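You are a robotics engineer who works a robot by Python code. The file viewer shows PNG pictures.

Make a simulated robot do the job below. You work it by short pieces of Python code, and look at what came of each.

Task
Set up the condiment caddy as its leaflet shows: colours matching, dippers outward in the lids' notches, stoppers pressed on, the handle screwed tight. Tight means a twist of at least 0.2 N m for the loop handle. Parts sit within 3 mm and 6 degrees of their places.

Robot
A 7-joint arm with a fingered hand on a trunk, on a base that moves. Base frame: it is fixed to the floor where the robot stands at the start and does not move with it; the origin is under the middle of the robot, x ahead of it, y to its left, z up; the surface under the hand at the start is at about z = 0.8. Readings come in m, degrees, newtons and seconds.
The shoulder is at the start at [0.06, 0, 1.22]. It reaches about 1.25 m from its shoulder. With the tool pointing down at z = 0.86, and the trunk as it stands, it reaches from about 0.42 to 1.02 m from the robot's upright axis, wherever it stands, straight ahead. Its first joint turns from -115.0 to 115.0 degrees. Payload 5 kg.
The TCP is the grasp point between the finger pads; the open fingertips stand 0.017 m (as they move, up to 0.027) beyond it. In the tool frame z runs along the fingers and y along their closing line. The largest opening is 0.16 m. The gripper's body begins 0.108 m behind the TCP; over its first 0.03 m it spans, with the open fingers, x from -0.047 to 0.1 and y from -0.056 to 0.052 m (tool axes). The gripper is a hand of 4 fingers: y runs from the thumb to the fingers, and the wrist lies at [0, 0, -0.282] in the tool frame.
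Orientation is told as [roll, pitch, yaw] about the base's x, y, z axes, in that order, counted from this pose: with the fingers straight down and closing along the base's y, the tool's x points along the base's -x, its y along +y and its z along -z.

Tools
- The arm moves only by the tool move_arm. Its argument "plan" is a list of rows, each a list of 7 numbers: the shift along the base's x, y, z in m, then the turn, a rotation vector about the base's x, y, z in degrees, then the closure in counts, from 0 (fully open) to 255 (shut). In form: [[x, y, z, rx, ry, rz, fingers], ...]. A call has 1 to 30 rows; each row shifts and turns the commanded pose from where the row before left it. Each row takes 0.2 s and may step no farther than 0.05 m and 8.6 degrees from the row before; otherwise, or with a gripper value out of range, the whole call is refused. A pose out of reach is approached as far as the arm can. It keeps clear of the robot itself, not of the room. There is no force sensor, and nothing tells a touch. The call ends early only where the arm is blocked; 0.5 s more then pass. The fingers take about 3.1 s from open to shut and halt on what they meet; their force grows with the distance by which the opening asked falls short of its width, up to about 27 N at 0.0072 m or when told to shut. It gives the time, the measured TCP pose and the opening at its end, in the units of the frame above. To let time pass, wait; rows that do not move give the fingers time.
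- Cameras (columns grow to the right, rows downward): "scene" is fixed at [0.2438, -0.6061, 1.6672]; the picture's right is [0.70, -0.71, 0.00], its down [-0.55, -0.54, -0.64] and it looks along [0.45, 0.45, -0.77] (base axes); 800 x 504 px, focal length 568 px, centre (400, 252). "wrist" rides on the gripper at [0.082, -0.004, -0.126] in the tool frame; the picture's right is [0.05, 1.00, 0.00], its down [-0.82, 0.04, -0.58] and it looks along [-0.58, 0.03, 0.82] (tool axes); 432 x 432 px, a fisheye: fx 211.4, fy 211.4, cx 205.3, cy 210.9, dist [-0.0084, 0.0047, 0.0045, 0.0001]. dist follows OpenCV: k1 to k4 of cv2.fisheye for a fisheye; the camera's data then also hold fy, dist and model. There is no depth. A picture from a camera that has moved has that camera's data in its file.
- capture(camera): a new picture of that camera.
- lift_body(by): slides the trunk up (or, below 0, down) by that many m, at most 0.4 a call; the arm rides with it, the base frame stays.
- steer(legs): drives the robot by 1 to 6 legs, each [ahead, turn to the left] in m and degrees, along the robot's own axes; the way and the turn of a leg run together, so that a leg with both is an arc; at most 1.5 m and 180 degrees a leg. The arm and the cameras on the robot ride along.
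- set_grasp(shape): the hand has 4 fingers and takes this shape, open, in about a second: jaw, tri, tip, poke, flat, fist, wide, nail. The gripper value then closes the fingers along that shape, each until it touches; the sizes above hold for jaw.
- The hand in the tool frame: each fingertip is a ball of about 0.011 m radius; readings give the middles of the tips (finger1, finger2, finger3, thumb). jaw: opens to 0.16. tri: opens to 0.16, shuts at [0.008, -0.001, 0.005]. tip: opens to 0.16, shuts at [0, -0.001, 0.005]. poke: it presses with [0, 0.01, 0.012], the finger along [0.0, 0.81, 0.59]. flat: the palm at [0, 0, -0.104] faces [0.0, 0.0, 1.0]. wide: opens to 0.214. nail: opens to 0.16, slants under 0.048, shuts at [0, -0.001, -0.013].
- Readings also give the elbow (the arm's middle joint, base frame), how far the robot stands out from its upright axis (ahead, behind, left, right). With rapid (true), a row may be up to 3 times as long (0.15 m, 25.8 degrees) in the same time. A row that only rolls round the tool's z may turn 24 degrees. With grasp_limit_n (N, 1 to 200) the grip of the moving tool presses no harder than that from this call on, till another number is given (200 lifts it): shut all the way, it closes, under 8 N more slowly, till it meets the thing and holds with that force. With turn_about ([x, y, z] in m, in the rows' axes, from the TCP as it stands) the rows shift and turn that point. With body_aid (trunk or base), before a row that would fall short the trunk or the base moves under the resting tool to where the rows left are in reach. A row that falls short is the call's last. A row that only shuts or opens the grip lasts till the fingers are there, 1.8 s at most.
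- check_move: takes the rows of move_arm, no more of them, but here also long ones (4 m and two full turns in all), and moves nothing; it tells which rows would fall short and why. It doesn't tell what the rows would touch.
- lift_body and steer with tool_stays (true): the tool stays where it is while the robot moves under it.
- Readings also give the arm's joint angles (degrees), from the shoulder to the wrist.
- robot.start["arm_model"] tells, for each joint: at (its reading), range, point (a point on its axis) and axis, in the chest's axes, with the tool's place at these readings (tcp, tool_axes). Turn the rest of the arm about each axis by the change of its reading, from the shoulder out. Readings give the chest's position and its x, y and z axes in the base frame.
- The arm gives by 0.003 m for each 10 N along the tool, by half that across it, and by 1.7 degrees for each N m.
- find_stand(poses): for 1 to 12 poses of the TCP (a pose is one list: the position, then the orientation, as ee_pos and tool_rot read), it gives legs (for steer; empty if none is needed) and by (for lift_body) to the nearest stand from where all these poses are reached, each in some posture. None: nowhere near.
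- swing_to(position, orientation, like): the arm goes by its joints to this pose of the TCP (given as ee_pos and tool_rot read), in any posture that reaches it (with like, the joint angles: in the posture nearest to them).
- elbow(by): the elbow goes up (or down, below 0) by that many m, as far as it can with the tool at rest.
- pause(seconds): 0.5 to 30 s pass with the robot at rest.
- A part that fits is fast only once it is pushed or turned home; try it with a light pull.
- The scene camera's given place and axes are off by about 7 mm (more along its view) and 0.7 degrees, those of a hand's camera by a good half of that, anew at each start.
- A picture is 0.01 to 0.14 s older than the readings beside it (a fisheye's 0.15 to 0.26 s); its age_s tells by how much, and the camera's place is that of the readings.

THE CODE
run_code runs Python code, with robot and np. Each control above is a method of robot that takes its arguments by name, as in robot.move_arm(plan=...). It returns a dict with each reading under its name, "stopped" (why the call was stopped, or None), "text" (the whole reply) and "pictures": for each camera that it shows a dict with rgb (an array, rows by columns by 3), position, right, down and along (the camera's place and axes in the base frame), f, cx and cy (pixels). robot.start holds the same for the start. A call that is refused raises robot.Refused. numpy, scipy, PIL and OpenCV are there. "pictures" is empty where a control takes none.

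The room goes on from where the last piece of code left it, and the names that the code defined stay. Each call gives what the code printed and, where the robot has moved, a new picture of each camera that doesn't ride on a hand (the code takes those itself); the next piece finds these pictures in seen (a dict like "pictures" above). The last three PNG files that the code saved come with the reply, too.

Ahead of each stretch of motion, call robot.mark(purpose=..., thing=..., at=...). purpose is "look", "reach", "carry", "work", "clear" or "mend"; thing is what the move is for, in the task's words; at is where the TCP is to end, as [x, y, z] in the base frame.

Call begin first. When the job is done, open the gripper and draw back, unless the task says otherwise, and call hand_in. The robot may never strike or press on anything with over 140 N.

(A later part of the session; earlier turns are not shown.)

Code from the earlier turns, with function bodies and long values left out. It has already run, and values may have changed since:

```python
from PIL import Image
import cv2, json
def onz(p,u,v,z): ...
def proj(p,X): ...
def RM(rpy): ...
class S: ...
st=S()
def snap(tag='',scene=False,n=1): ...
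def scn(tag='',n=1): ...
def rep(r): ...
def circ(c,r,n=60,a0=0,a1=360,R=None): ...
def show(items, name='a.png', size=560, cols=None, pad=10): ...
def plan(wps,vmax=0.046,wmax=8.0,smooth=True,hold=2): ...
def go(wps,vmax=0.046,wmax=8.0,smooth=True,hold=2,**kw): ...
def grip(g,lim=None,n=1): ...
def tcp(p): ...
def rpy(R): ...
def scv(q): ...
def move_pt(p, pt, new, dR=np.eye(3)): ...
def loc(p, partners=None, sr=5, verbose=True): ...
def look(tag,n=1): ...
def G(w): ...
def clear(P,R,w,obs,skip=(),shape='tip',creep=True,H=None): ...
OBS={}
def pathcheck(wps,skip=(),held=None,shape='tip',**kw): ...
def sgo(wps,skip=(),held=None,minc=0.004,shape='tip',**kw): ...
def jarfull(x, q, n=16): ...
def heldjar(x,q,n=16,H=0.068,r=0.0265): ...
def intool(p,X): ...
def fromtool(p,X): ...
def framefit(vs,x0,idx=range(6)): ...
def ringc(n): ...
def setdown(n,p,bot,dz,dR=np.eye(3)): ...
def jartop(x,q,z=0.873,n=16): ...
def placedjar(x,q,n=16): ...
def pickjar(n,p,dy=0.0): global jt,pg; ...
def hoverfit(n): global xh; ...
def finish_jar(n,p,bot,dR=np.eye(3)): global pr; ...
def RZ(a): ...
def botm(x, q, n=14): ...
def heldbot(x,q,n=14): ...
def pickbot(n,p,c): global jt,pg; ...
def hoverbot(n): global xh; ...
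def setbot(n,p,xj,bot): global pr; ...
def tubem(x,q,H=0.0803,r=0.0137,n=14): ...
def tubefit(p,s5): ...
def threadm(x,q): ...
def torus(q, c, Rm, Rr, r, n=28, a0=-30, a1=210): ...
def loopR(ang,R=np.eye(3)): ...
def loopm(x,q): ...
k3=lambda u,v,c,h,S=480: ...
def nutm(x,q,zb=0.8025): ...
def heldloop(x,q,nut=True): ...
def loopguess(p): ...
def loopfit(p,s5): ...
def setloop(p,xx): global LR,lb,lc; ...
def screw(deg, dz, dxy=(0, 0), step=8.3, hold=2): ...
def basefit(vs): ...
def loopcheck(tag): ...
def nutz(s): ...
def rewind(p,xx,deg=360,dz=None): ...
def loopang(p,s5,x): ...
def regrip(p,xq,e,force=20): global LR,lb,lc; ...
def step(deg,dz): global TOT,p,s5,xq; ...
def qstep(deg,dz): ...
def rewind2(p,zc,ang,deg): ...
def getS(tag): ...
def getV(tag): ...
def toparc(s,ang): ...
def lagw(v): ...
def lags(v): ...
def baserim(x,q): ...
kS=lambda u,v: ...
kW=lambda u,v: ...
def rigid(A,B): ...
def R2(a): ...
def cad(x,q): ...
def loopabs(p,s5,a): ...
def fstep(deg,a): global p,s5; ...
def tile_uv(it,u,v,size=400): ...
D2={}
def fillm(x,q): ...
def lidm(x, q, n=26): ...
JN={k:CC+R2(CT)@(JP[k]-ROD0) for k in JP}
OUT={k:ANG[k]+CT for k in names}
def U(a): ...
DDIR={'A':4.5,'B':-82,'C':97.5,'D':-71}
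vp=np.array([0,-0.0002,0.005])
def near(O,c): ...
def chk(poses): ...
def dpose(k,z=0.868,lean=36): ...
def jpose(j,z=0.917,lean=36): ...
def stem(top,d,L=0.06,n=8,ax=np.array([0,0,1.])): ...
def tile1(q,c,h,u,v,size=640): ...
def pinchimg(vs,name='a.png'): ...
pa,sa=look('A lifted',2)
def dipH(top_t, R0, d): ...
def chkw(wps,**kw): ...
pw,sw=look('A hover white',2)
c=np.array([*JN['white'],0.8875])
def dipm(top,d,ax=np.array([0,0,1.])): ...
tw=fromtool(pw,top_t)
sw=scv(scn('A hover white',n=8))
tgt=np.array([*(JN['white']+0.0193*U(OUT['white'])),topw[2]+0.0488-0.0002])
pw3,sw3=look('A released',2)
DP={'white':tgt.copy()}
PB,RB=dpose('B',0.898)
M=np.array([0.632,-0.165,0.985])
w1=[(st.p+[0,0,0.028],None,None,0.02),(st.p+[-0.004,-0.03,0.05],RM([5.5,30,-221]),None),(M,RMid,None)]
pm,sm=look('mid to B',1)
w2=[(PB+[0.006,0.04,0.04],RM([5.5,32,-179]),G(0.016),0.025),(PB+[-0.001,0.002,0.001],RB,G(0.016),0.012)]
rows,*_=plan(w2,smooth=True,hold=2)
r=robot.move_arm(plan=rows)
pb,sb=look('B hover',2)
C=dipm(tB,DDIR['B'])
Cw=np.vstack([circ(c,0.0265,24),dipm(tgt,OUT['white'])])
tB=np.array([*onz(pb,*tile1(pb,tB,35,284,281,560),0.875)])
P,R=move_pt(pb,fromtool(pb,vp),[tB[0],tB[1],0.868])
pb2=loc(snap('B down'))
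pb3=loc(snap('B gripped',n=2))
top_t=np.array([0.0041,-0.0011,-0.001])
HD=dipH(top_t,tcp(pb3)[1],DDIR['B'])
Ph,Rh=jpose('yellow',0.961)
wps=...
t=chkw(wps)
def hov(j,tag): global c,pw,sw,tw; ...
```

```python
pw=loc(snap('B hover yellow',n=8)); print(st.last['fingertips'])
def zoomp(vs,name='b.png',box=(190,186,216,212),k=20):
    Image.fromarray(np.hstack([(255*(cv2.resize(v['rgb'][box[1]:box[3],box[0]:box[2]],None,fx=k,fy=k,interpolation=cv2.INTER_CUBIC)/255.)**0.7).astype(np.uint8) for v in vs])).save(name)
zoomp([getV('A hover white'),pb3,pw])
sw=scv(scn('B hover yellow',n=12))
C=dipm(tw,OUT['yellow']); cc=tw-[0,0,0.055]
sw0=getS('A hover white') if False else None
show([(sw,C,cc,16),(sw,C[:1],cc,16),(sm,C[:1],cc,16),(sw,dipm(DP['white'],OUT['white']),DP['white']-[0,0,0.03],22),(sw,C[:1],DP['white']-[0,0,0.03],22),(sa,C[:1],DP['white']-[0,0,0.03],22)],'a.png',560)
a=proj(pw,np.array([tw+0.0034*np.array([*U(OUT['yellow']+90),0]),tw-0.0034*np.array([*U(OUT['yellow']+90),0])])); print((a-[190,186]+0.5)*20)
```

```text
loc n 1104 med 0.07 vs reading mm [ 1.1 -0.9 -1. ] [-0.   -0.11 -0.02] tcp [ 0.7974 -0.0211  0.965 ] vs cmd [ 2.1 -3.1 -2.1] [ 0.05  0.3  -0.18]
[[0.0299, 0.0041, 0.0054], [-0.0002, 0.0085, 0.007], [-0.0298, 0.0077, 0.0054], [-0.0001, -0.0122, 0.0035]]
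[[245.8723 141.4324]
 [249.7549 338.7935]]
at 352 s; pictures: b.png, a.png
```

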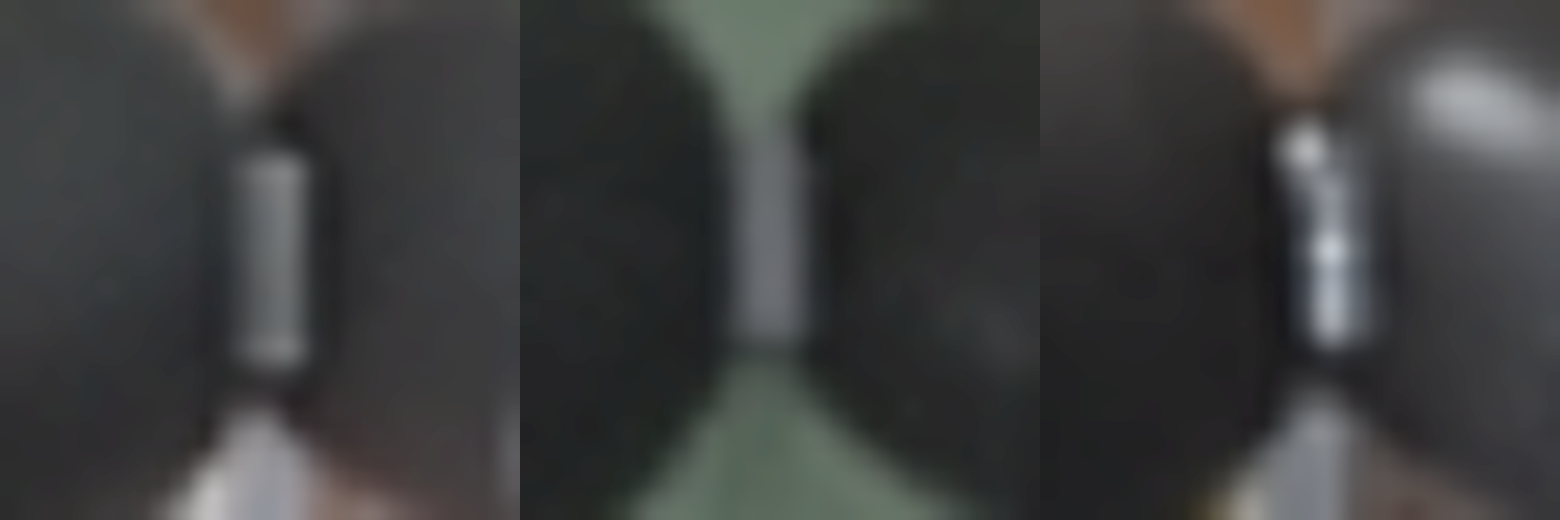

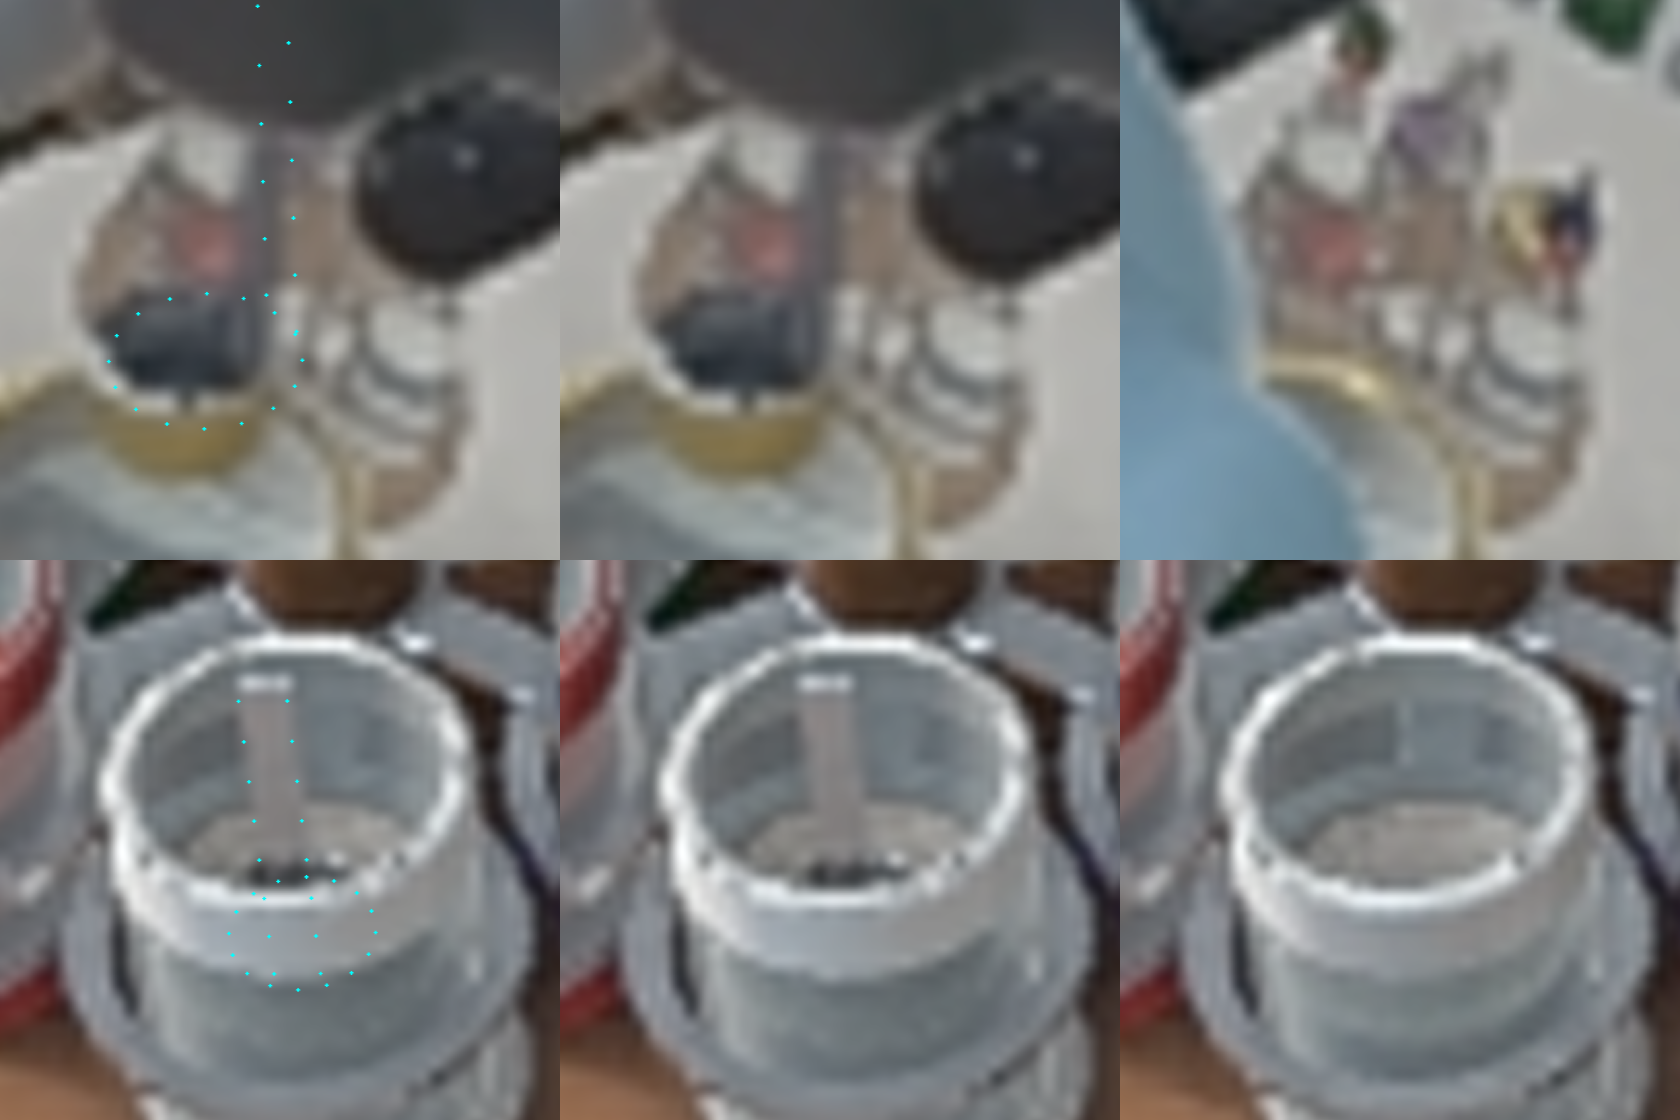

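```python
top_t=np.array([0.0042,0.0,-0.001]); tw=fromtool(pw,top_t)
tgt=np.array([*(JN['yellow']+0.0193*U(OUT['yellow'])),0.9240])
dR=RM([10,36,OUT['yellow']-90])@st.R.T
P,R=move_pt(pw,tw,tgt,dR); print(P-st.p,rpy(R))
wps=[(P+[0,0,0.034],R,None,0.012),(P+[0,0,0.004],R,None,0.012)]
print([clear(w[0]+[0.002,-0.003,-0.002],R,0.0,near(OBS,P),shape='jaw') for w in wps],clear(P+[0.002,-0.003,-0.002],R,0.016,near(OBS,P),shape='jaw'))
sgo(wps,shape='jaw',minc=0.004)
hov('yellow','B low yellow'); zoomp([getV('B hover yellow'),pw]); print(st.last['fingertips'])
```

```text
[-0.0017  0.0011 -0.0442] [  10.     36.   -104.85]
[(np.float64(0.01760889910376415), 'thumb-loop'), (np.float64(0.01050391647453184), 'thumb-rod')] (np.float64(0.006540741264466028), 'thumb-rod')
min clearance (np.float64(0.0077), 'thumb-rod', array([ 0.794, -0.017,  0.927]))
t 354.1 ee [0.7931, -0.0184, 0.9257] [9.4, 35.8, -105.1] w 0.0002 err mm [-0.6 -1.5 -1.1] stopped None
loc n 685 med 0.07 vs reading mm [ 0.   0.  -0.6] [ 0.02  0.03 -0.  ] tcp [ 0.794  -0.0194  0.9252] vs cmd [ 0.4 -2.5 -1.6] [0.06 0.54 0.16]
[ 0.7946 -0.0167  0.9284] target [ 0.7964 -0.0173]
[[0.0299, 0.0041, 0.0054], [-0.0002, 0.0085, 0.007], [-0.0298, 0.0077, 0.0054], [-0.0001, -0.0122, 0.0035]]
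at 354 s; pictures: scene, a.png, b.png
```

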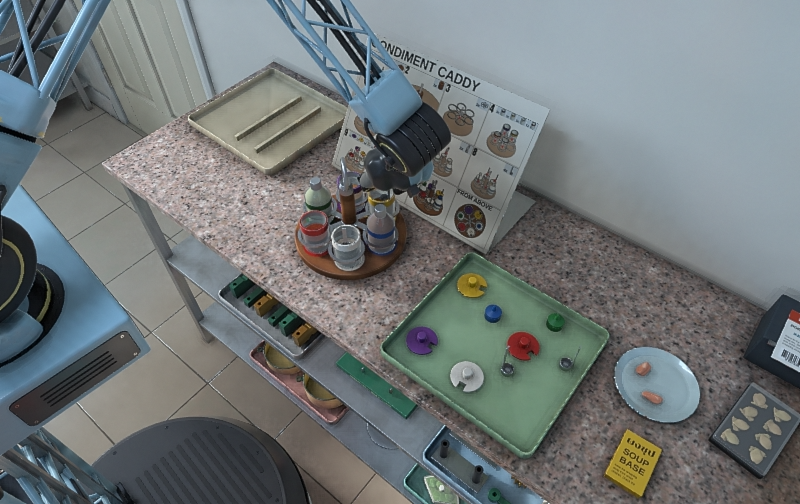

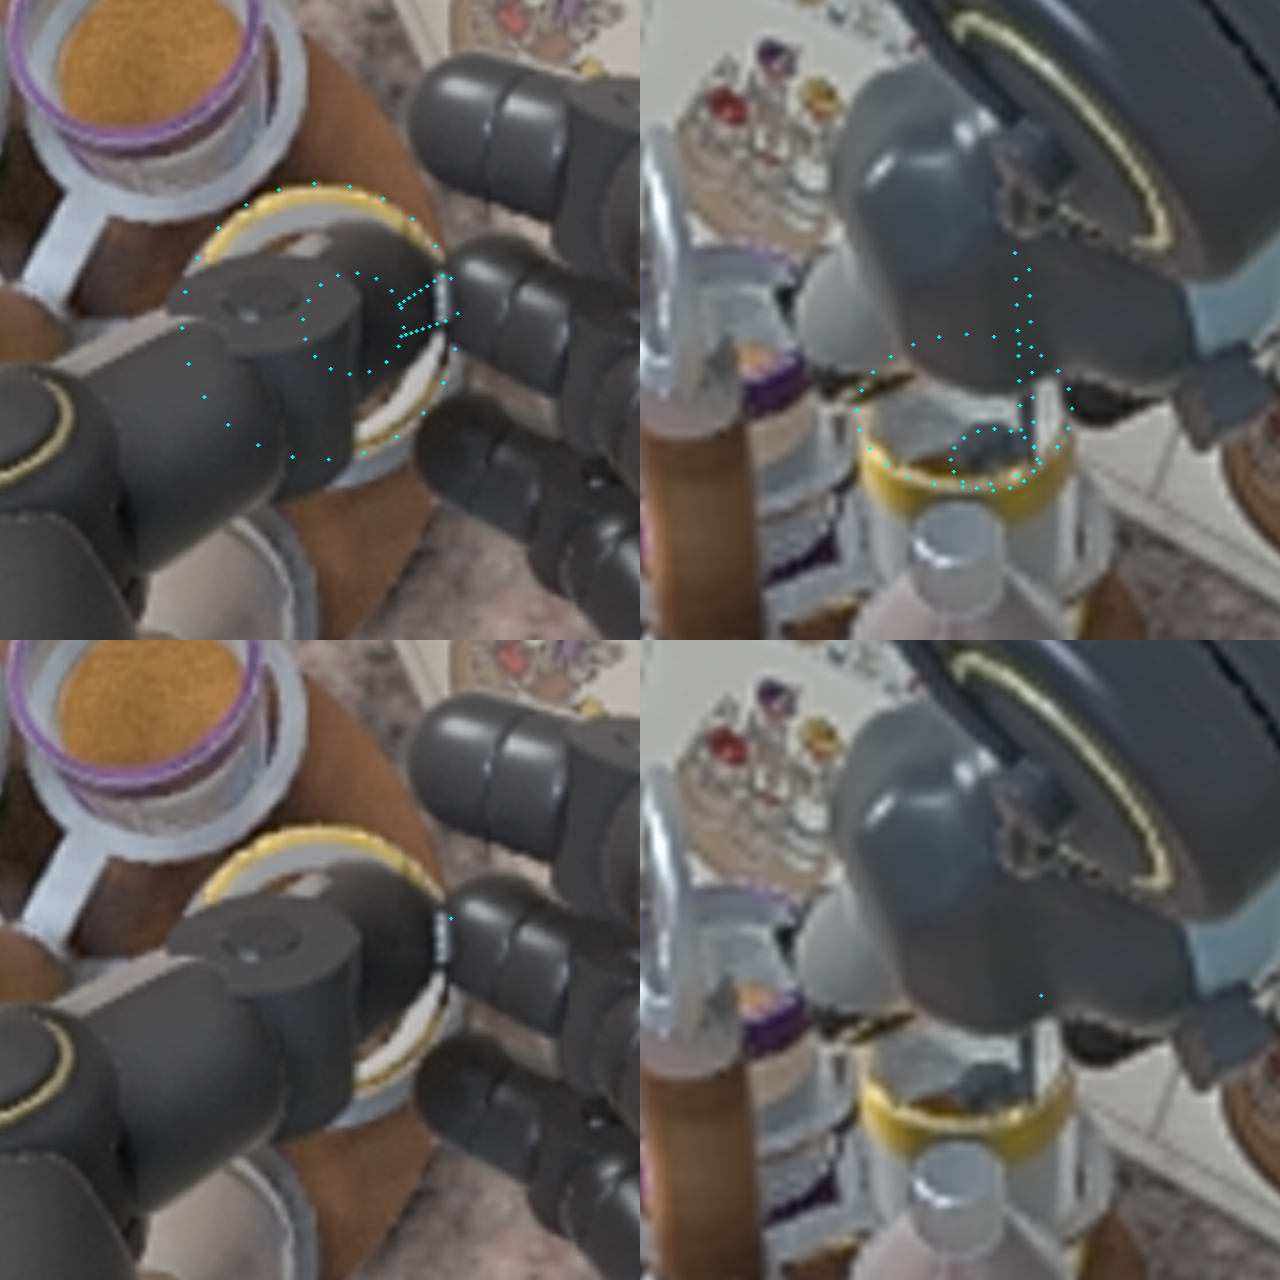

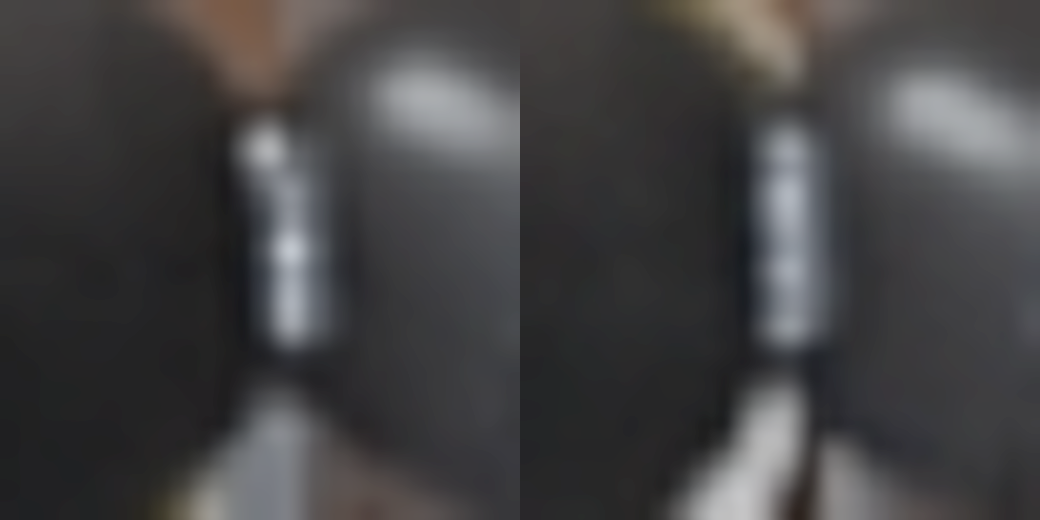

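```python
top_t=np.array([0.0042,-0.0003,-0.001]); tw=fromtool(pw,top_t); print(tw)
C=np.vstack([dipm(tw,OUT['yellow']),circ(c,0.0265,24)]); cc=tw-[0,0,0.055]
show([(sw,C,cc,16),(sw,C[:1],cc,16),(pw,C,tw,25),(pw,C[:1],tw,25)],'a.png',640)
```

```text
[ 0.7943 -0.0166  0.9284]
at 354 s; pictures: a.png
```

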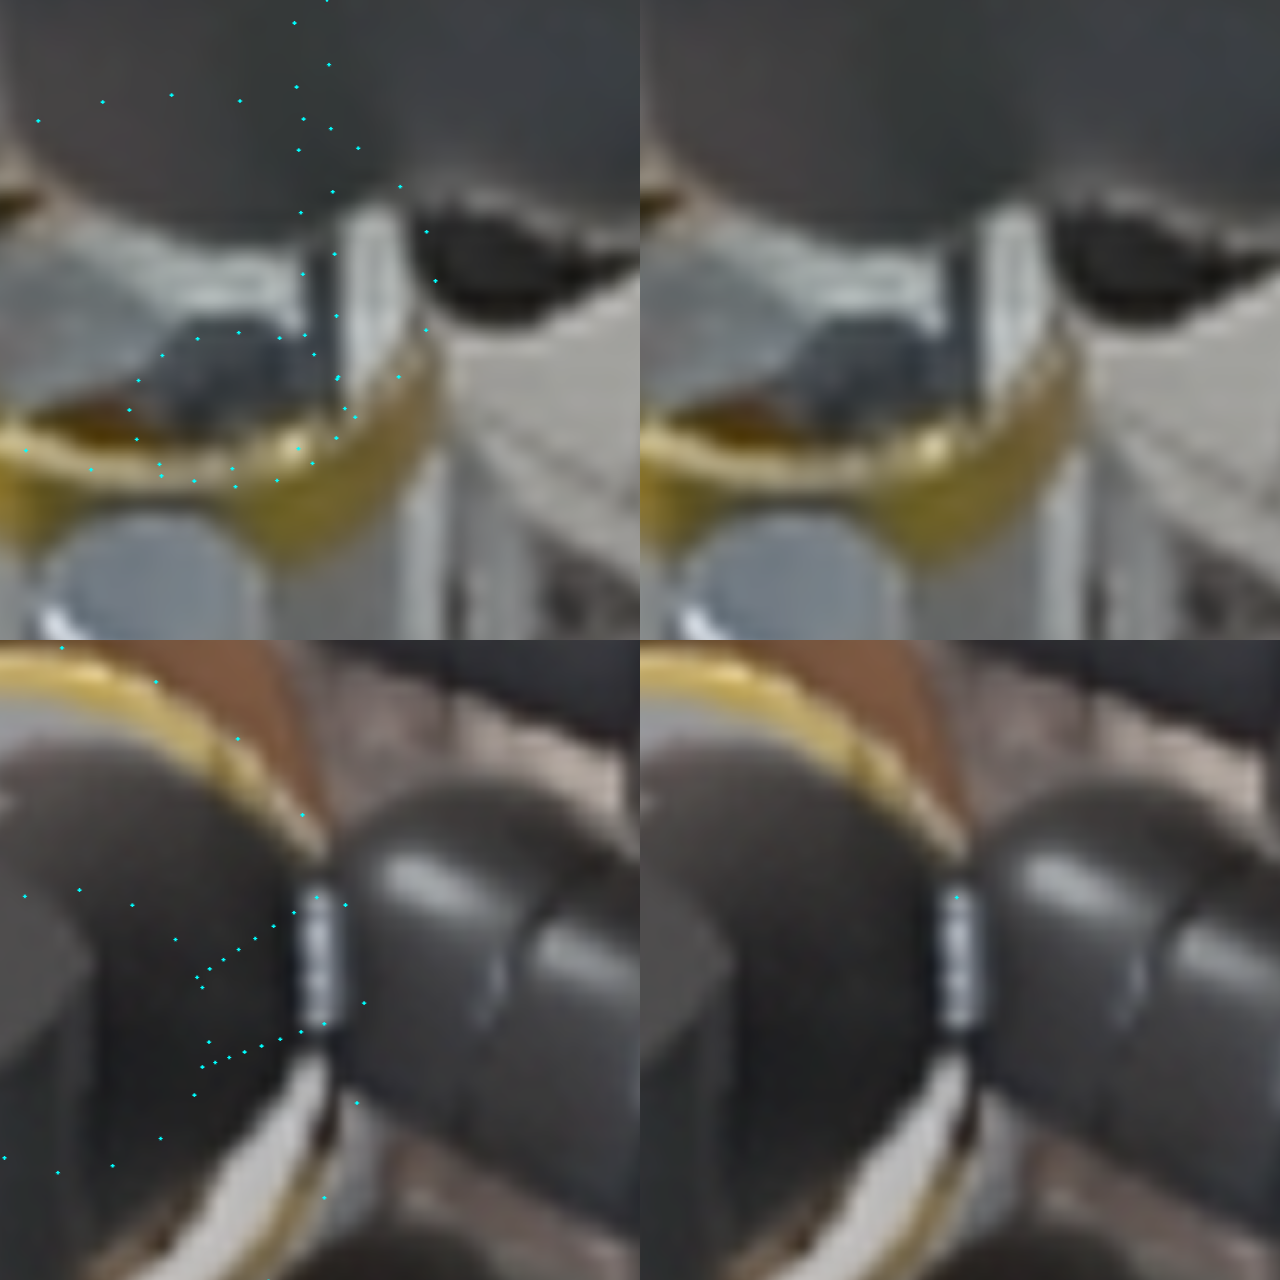

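```python
def setdip(j,ztop=0.9236,w=0.015):
    global tgt,pw3,sw3
    tgt=np.array([*(JN[j]+0.0193*U(OUT[j])),ztop]); P,R=move_pt(pw,tw,tgt); d=P-st.p; print(d)
    rows=[[d[0]*0.7,d[1]*0.7,d[2]*0.45,0,0,0,255],[d[0]*0.3,d[1]*0.3,d[2]*0.35,0,0,0,255],[0,0,d[2]*0.2,0,0,0,255],[0,0,0,0,0,0,255]]
    r=robot.move_arm(plan=[[float(x) for x in q] for q in rows]); st.p=P; rep(r)
    p=loc(snap('set '+j)); e=fromtool(p,top_t)-tgt; print('top err mm',(e*1e3).round(1)); assert np.abs(e).max()<0.0016
    robot.mark(purpose='clear',thing='dipper in the %s jar'%j,at=[float(x) for x in st.p+[0,0,0.04]])
    r=robot.move_arm(plan=[[0,0,0,0,0,0,G(0.004)],[0,0,0,0,0,0,G(0.010)],[0,0,0,0,0,0,G(w)],[0,0,0,0,0,0,G(w)]]); st.g=G(w); rep(r); print(r['fingertips'])
    pw3,sw3=look('released '+j,2)
    C=np.vstack([circ(c,0.0265,24),dipm(tgt,OUT[j])])
    show([(pw3,C,c,50),(pw3,C[:1],c,50),(sw3,C,tgt-[0,0,0.045],22),(sw3,C[:1],tgt-[0,0,0.045],22)],'a.png',600)
    DP[j]=tgt.copy(); OBS['dip '+j]=[(tgt[0],tgt[1],0.0036,0.9255)]
setdip('yellow')
```

```text
[ 0.002  -0.0007 -0.0048]
t 355.1 ee [0.7956, -0.0193, 0.9214] [9.4, 35.8, -105.1] w 0.0002 err mm [-0.1 -1.7 -0.6] stopped None
loc n 607 med 0.07 vs reading mm [ 0.  -0.8  0.3] [ 0.03  0.05 -0.  ] tcp [ 0.7964 -0.0196  0.9211] vs cmd [ 0.7 -2.  -0.9] [0.07 0.54 0.18]
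top err mm [0.4 0.5 0.7]
t 357.1 ee [0.7952, -0.0182, 0.9216] [9.4, 35.8, -105.1] w 0.0152 err mm [-0.5 -0.6 -0.4] stopped None
[[0.0298, 0.0176, 0.0052], [-0.0003, 0.0186, 0.0066], [-0.0297, 0.0178, 0.0057], [0.0, -0.02, 0.0038]]
loc n 630 med 0.07 vs reading mm [ 0.6 -1.4 -0.6] [-0.01  0.05  0.01] tcp [ 0.7962 -0.0196  0.9202] vs cmd [ 0.5 -2.  -1.8] [0.03 0.53 0.16]
at 357 s; pictures: scene, a.png
```

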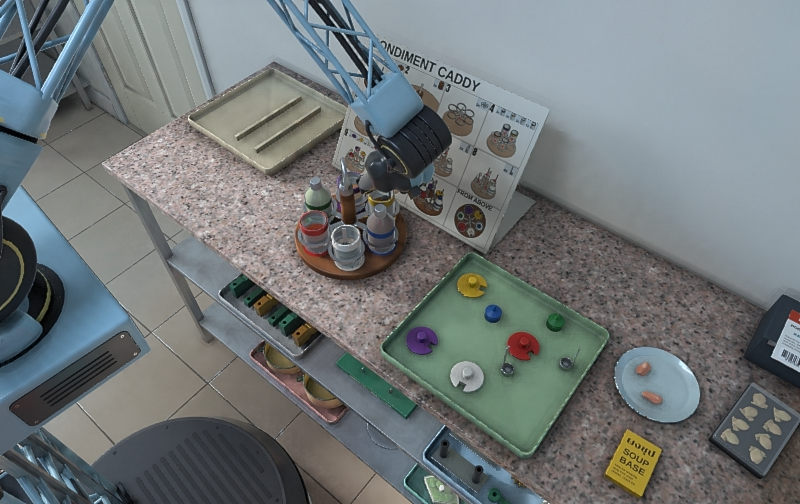

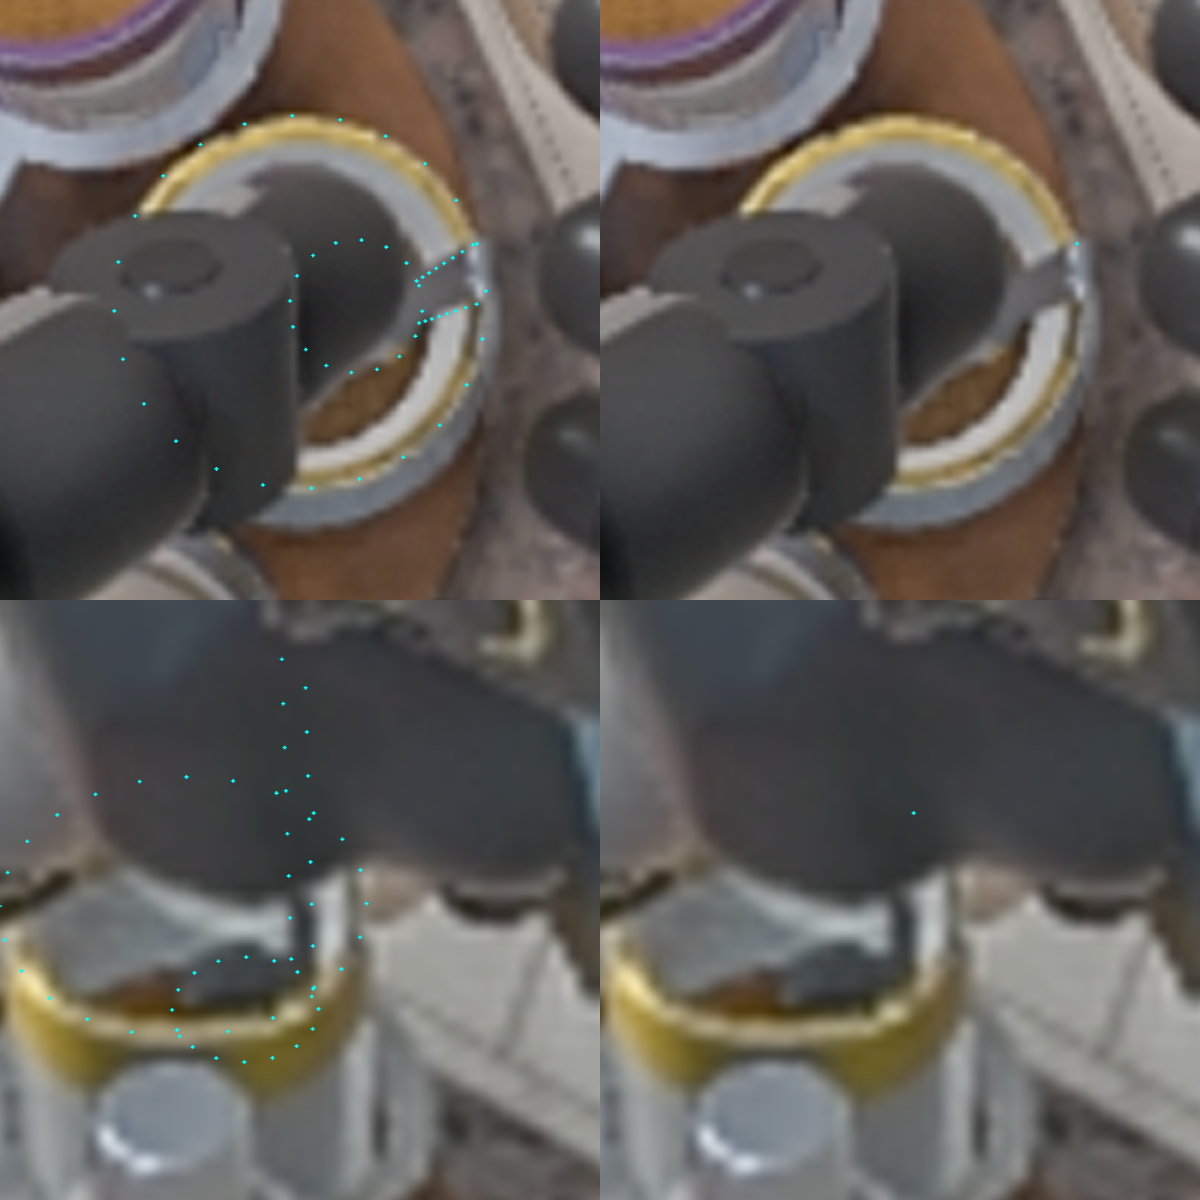

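```python
def dpose(k,z=0.868,lean=36,roll=9.5): R=RM([roll,lean,DDIR[k]-90+(roll-5.5)*0.3]); return np.array([*D2[k][0][:2],z])-R@vp,R
def jpose(j,z=0.917,lean=36,roll=9.5): R=RM([roll,lean,OUT[j]-90+(roll-5.5)*0.3]); return np.array([*(JN[j]+0.0193*U(OUT[j])),z])-R@vp,R
for lean in (30,36,42,48):
  for roll in (5.5,9.5):
    out=[]
    for z in (0.961,0.94,0.917):
        P,R=jpose('purple',z,lean,roll); a=clear(P,R,0.0,near(OBS,P),shape='jaw'); b=clear(P,R,0.014,near(OBS,P),shape='jaw'); out.append((round(a[0]*1e3,1),a[1],round(b[0]*1e3,1),b[1]))
    print(lean,roll,[(float(a),b,float(c_),d) for a,b,c_,d in out])
```

```text
30 5.5 [(9.7, 'thumb-loop', 8.9, 'thumb-loop'), (7.1, 'thumb-loop', 6.5, 'thumb-loop'), (7.1, 'thumb-loop', 6.5, 'thumb-loop')]
30 9.5 [(7.0, 'thumb-loop', 6.2, 'thumb-loop'), (5.4, 'thumb-loop', 5.1, 'thumb-loop'), (5.4, 'thumb-loop', 5.1, 'thumb-loop')]
36 5.5 [(12.7, 'thumb-loop', 12.1, 'thumb-loop'), (11.0, 'thumb-loop', 10.7, 'thumb-loop'), (6.8, 'spare-purple', 10.7, 'thumb-loop')]
36 9.5 [(10.2, 'thumb-loop', 9.6, 'thumb-loop'), (9.1, 'thumb-loop', 9.1, 'thumb-loop'), (7.6, 'spare-purple', 9.0, 'thumb-rod')]
42 5.5 [(15.6, 'thumb-loop', 15.4, 'thumb-loop'), (14.7, 'thumb-loop', 14.7, 'thumb-loop'), (4.3, 'spare-purple', 9.3, 'spare-purple')]
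42 9.5 [(12.9, 'thumb-loop', 13.0, 'thumb-loop'), (12.6, 'thumb-loop', 12.7, 'thumb-loop'), (5.1, 'spare-purple', 10.3, 'spare-purple')]
48 5.5 [(18.3, 'thumb-loop', 18.7, 'thumb-loop'), (18.1, 'thumb-loop', 18.3, 'thumb-loop'), (1.9, 'spare-purple', 7.3, 'spare-purple')]
48 9.5 [(15.8, 'thumb-loop', 16.2, 'thumb-loop'), (15.7, 'thumb-loop', 16.1, 'thumb-loop'), (2.7, 'spare-purple', 8.2, 'spare-purple')]
at 357 s; pictures: none, as the robot has not moved
```

```python
PD,RD=dpose('D',0.898)
w1=[(st.p+[0,0,0.028],None,None,0.02),(st.p+[0.002,-0.035,0.048],RM([9.5,36,-109]),G(0.016)),(np.array([0.775,-0.40,0.945]),RM([9.5,36,-153]),None),(PD+[-0.001,0.002,0.001],RD,None,0.03)]
t=chkw(w1); assert 'every' in t
robot.mark(purpose='reach',thing='dipper',at=[float(x) for x in dpose('D',0.868)[0]])
sgo(w1,skip=('dip yellow',),shape='jaw')
pb,sb=look('D hover',3)
tB=D2['D'][0].copy(); tB[2]=0.875; C=dipm(tB,DDIR['D'])
Cw=np.vstack([circ(c,0.0265,24),dipm(tgt,OUT['yellow'])])
show([(pb,C,tB,30),(pb,C[:1],tB,30),(sb,Cw,c+[0,0,0.005],28),(sb,Cw[:1],c+[0,0,0.005],28)],'a.png',600)
```

```text
19 every row is in reach
min clearance (np.float64(0.0057), 'thumb-rod', array([ 0.796, -0.018,  0.924]))
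t 361.0 ee [0.7646, -0.4828, 0.9035] [8.8, 36.1, -160.3] w 0.0164 err mm [ 1.5 -1.2  0.5] stopped None
loc n 461 med 0.05 vs reading mm [-1. -2. -1.] [0.1  0.02 0.1 ] tcp [ 0.7637 -0.4853  0.9012] vs cmd [ 0.5 -3.7 -1.8] [0.63 0.12 0.06]
at 361 s; pictures: scene, a.png
```

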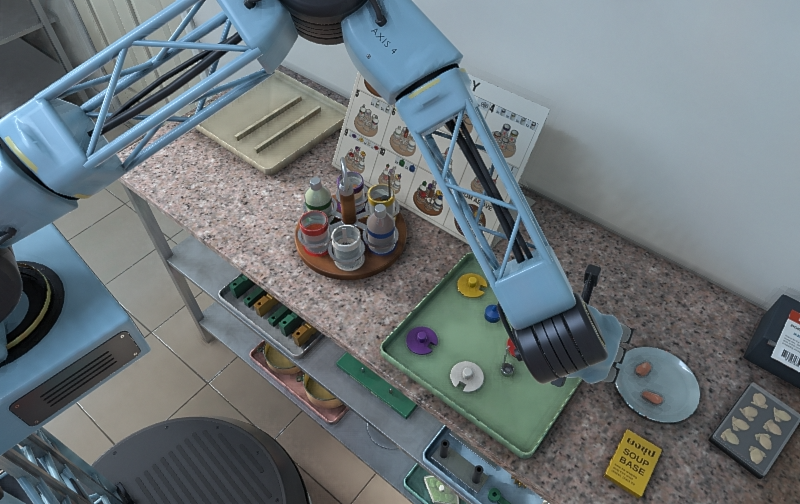

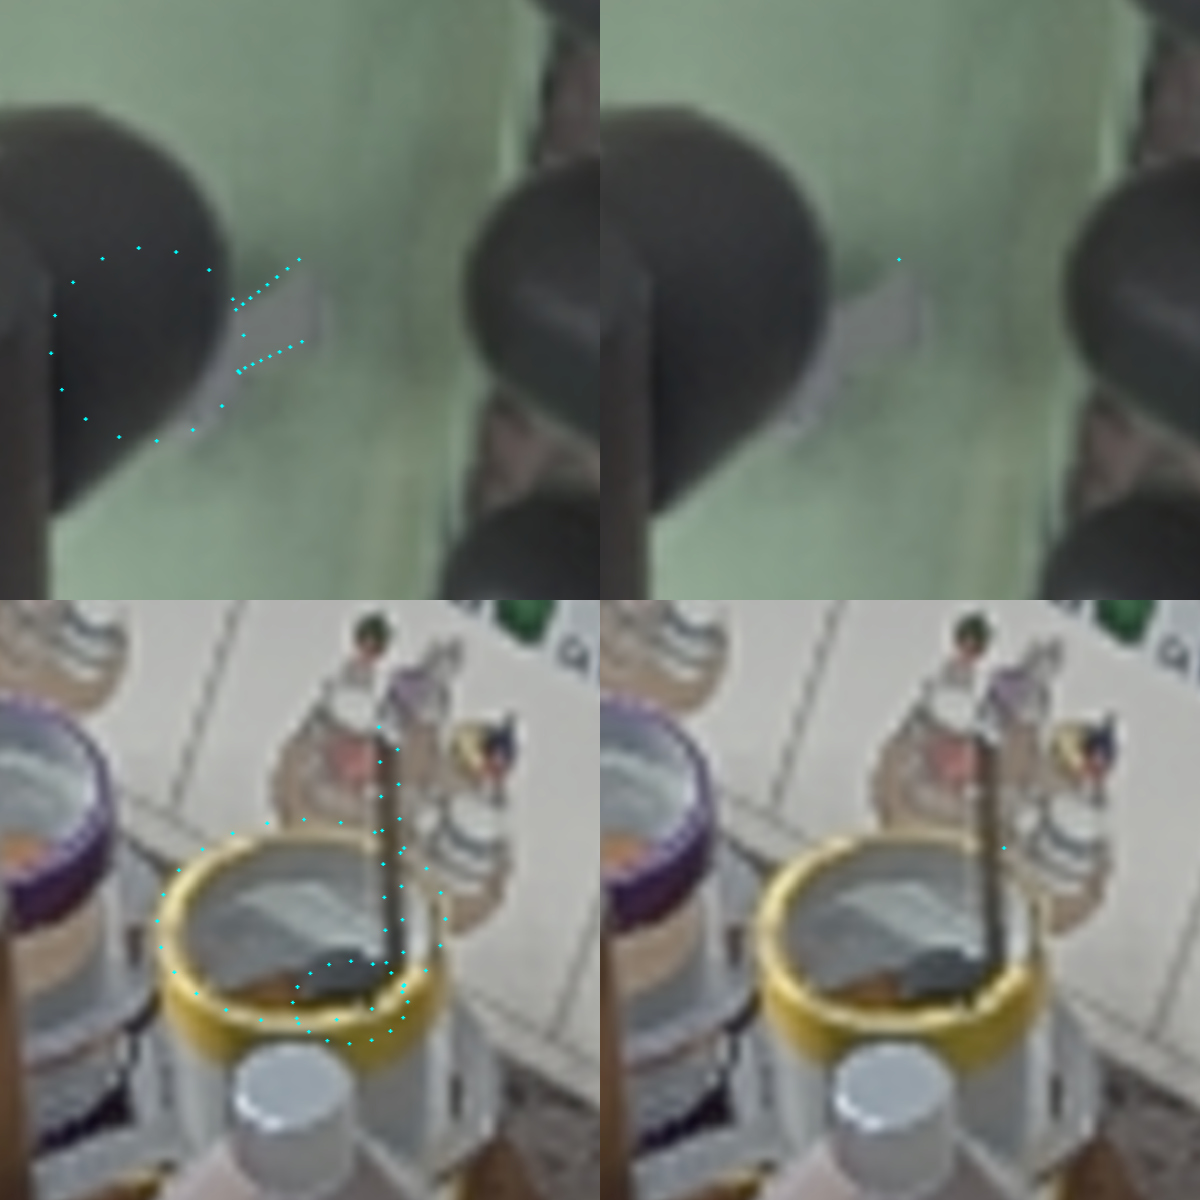

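```python
pb=loc(snap('D hover',n=8))
def chroma(p):
    q=dict(p); a=p['rgb'].astype(float); g=(a[...,1]-0.5*(a[...,0]+a[...,2]))/(a.mean(2)+10); q['rgb']=np.repeat(np.clip(255-g*1100,0,255)[...,None],3,2).astype(np.uint8); return q
def contrast(p,lo=50,hi=130):
    q=dict(p); q['rgb']=np.clip((p['rgb'].astype(float)-lo)*255/(hi-lo),0,255).astype(np.uint8); return q
show([(chroma(pb),C,tB,18),(contrast(pb),C,tB,18),(chroma(pb),C[:1],tB,18),(contrast(pb),C[:1],tB,18)],'a.png',600)
```

```text
loc n 462 med 0.05 vs reading mm [-1. -2. -1.] [0.09 0.02 0.1 ] tcp [ 0.7637 -0.4853  0.9012] vs cmd [ 0.5 -3.7 -1.8] [0.63 0.12 0.06]
at 361 s; pictures: a.png
```

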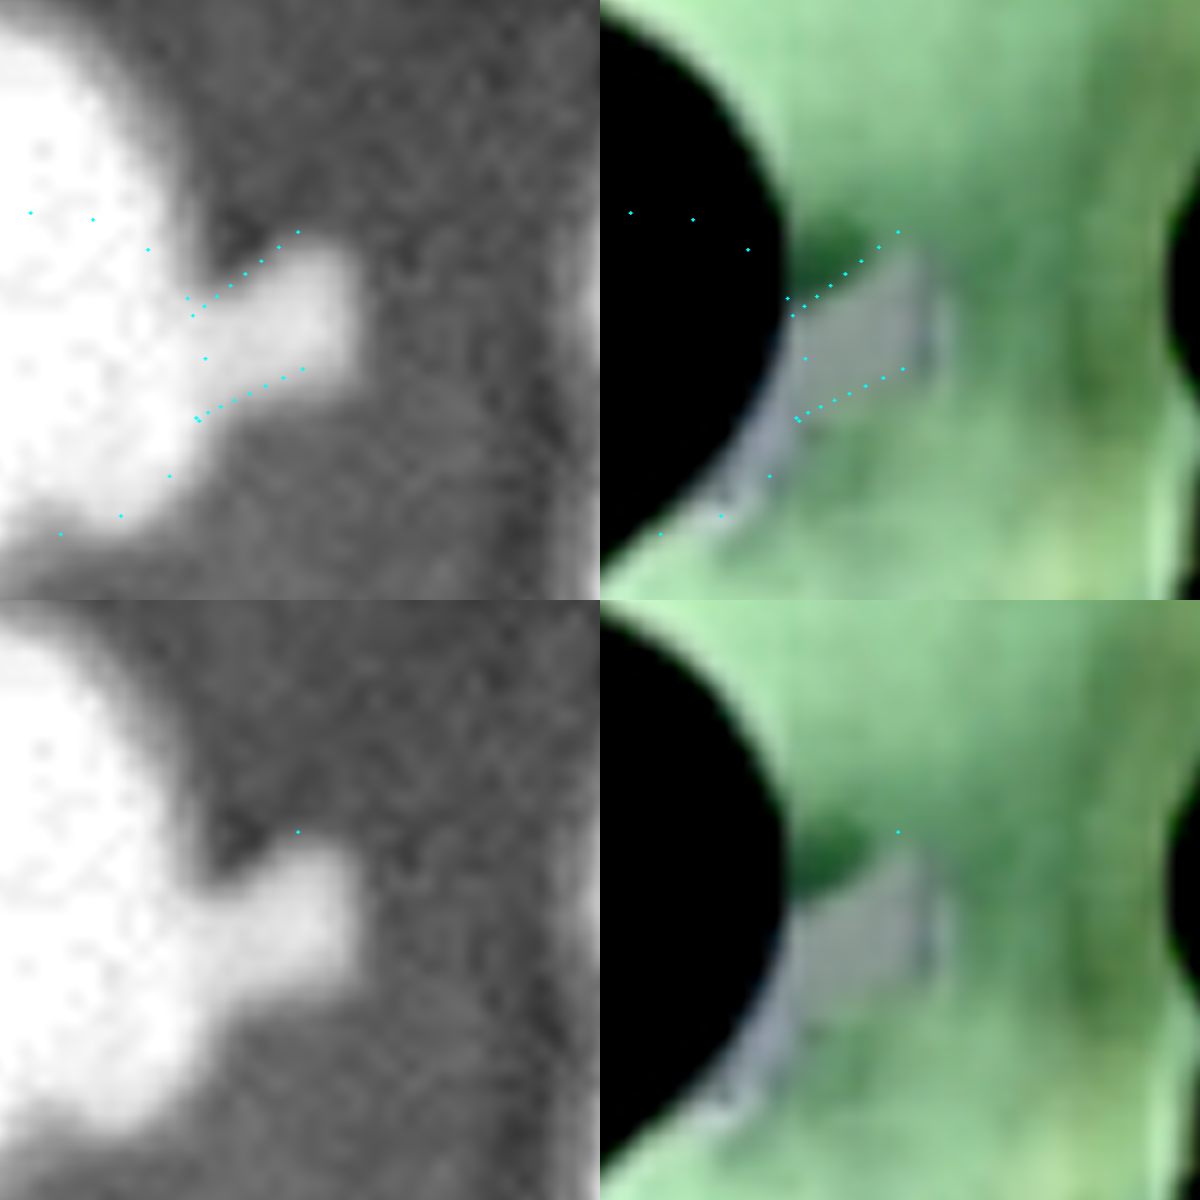

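```python
def pickdip(k,tB):
    global pb2,pb3
    v=np.array([0,-0.0006,0.005])
    P,R=move_pt(pb,fromtool(pb,v),[tB[0],tB[1],0.868]); print(P-st.p)
    robot.mark(purpose='reach',thing='dipper',at=[float(x) for x in P])
    go([(P+[0,0,0.012],R,None,0.014),(P,R,None,0.012)])
    pb2=loc(snap(k+' down')); print(fromtool(pb2,v),intool(pb2,tB))
    assert np.abs(fromtool(pb2,v)[:2]-tB[:2]).max()<0.0015
    grip(255,8)
    pb3=loc(snap(k+' gripped',n=3)); pinchimg([pb2,pb3],'a.png'); zoomp([getV('B low yellow'),pb3]); print(intool(pb3,tB))
tB=np.array([*onz(pb,*tile1(pb,tB,18,333,314,600),0.875)]); print(tB)
pickdip('D',tB)
```

```text
[ 0.7669 -0.485   0.875 ]
[ 0.0004 -0.0005 -0.0292]
t 362.5 ee [0.7647, -0.4822, 0.8725] [8.9, 36.1, -160.3] w 0.0164 err mm [ 1.1 -0.  -1.3] stopped None
loc n 445 med 0.05 vs reading mm [-0.2 -2.8 -0.6] [ 0.02 -0.02  0.06] tcp [ 0.7648 -0.4861  0.8723] vs cmd [ 1.2 -4.  -1.5] [ 0.5   0.09 -0.01]
[ 0.7676 -0.4853  0.8682] [ 0.0035 -0.0002 -0.0008]
t 363.8 ee [0.7647, -0.4821, 0.8726] [8.9, 35.9, -160.3] w 0.0 err mm [ 1.1  0.1 -1.2] stopped None
[[0.0294, 0.0087, 0.0049], [0.0001, 0.01, 0.0067], [-0.0304, 0.0092, 0.0061], [0.0002, -0.0111, 0.0032]]
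loc n 436 med 0.05 vs reading mm [-0.2 -2.7 -0.1] [ 0.03 -0.07  0.04] tcp [ 0.7647 -0.4861  0.8728] vs cmd [ 1.1 -3.9 -1. ] [ 0.47  0.14 -0.03]
[ 0.0033 -0.0002 -0.0003]
at 364 s; pictures: scene, a.png, b.png
```

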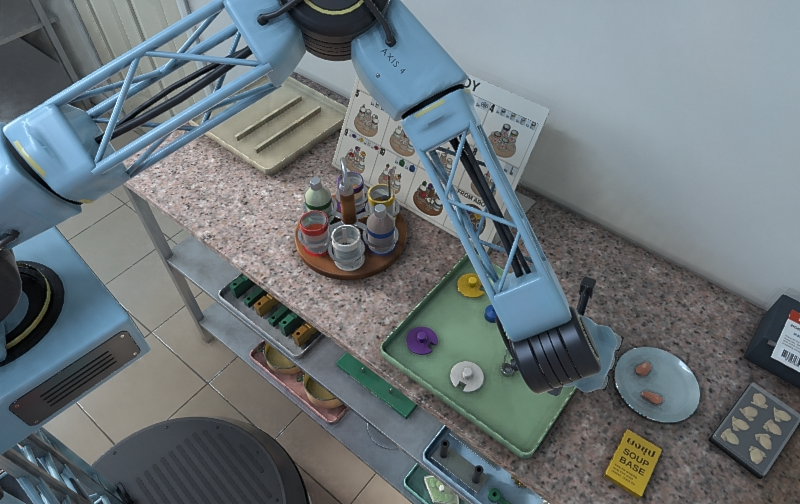

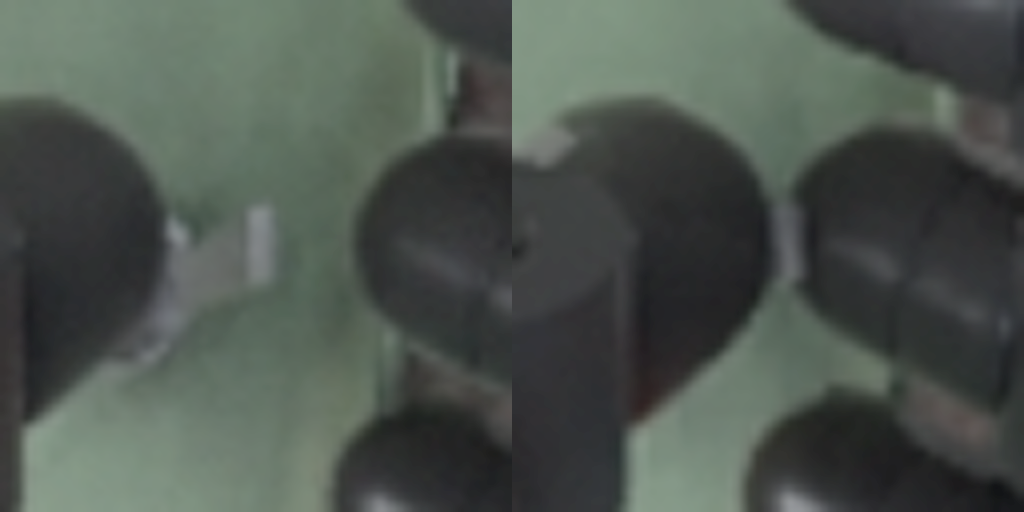

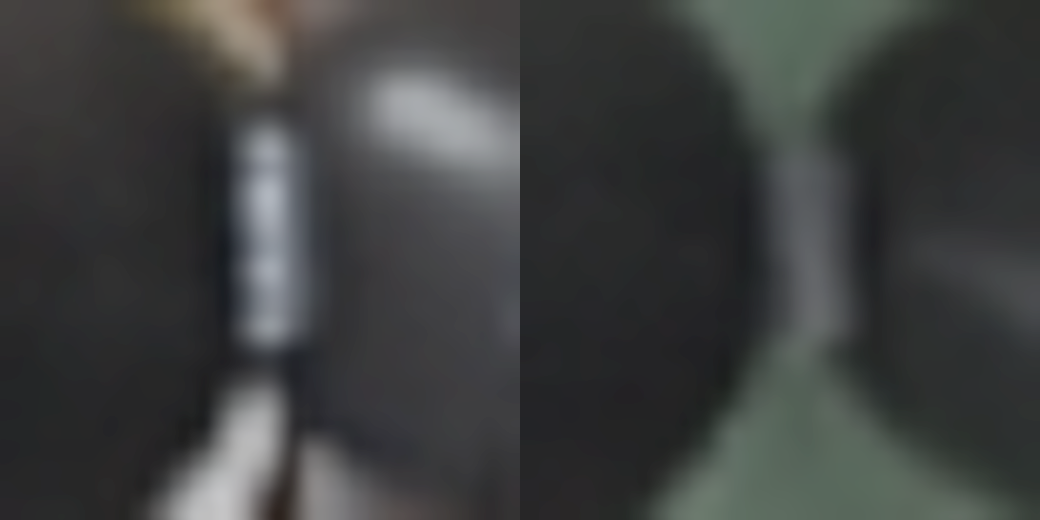

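```python
OBS.pop('dipD',None)
top_t=np.array([0.0035,0.0003,-0.0005]); HD=dipH(top_t,tcp(pb3)[1],DDIR['D'])
Ph,Rh=jpose('purple',0.961)
wps=[(st.p+[0,0,0.035],None,None,0.02),(np.array([0.78,-0.33,0.975]),RM([9.5,36,-130]),None),(np.array([0.797,-0.04,1.015]),RM([9.5,36,-70]),None),(np.array([0.786,0.04,1.008]),RM([9.5,36,-50]),None),(Ph+[0,0.002,0.018],Rh,None,0.025),(Ph+[0,0.002,0.002],Rh,None,0.02)]
t=chkw(wps); assert 'every' in t
robot.mark(purpose='carry',thing='dipper to the purple jar',at=[float(x) for x in jpose('purple',0.917)[0]])
sgo(wps,held=HD,minc=0.007,shape='jaw')
hov('purple','D hover purple'); zoomp([pb3,pw]); print(st.last['fingertips'])
```

```text
24 every row is in reach
min clearance (np.float64(0.0094), 'held-purple', array([0.774, 0.071, 0.967]))
t 369.0 ee [0.7742, 0.0688, 0.9656] [9.1, 36.1, -44.2] w 0.0 err mm [-0.1 -2.1 -1.4] stopped None
loc n 1272 med 0.05 vs reading mm [ 1.   0.5 -0.2] [0.06 0.02 0.  ] tcp [0.776  0.0696 0.965 ] vs cmd [ 1.7 -1.3 -2. ] [-0.05  0.35 -0.3 ]
[0.7743 0.0715 0.9675] target [0.7726 0.0714]
[[0.0301, 0.0038, 0.0047], [0.0001, 0.01, 0.0067], [-0.0303, 0.0059, 0.0047], [-0.0002, -0.01, 0.0036]]
at 369 s; pictures: scene, a.png, b.png
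```

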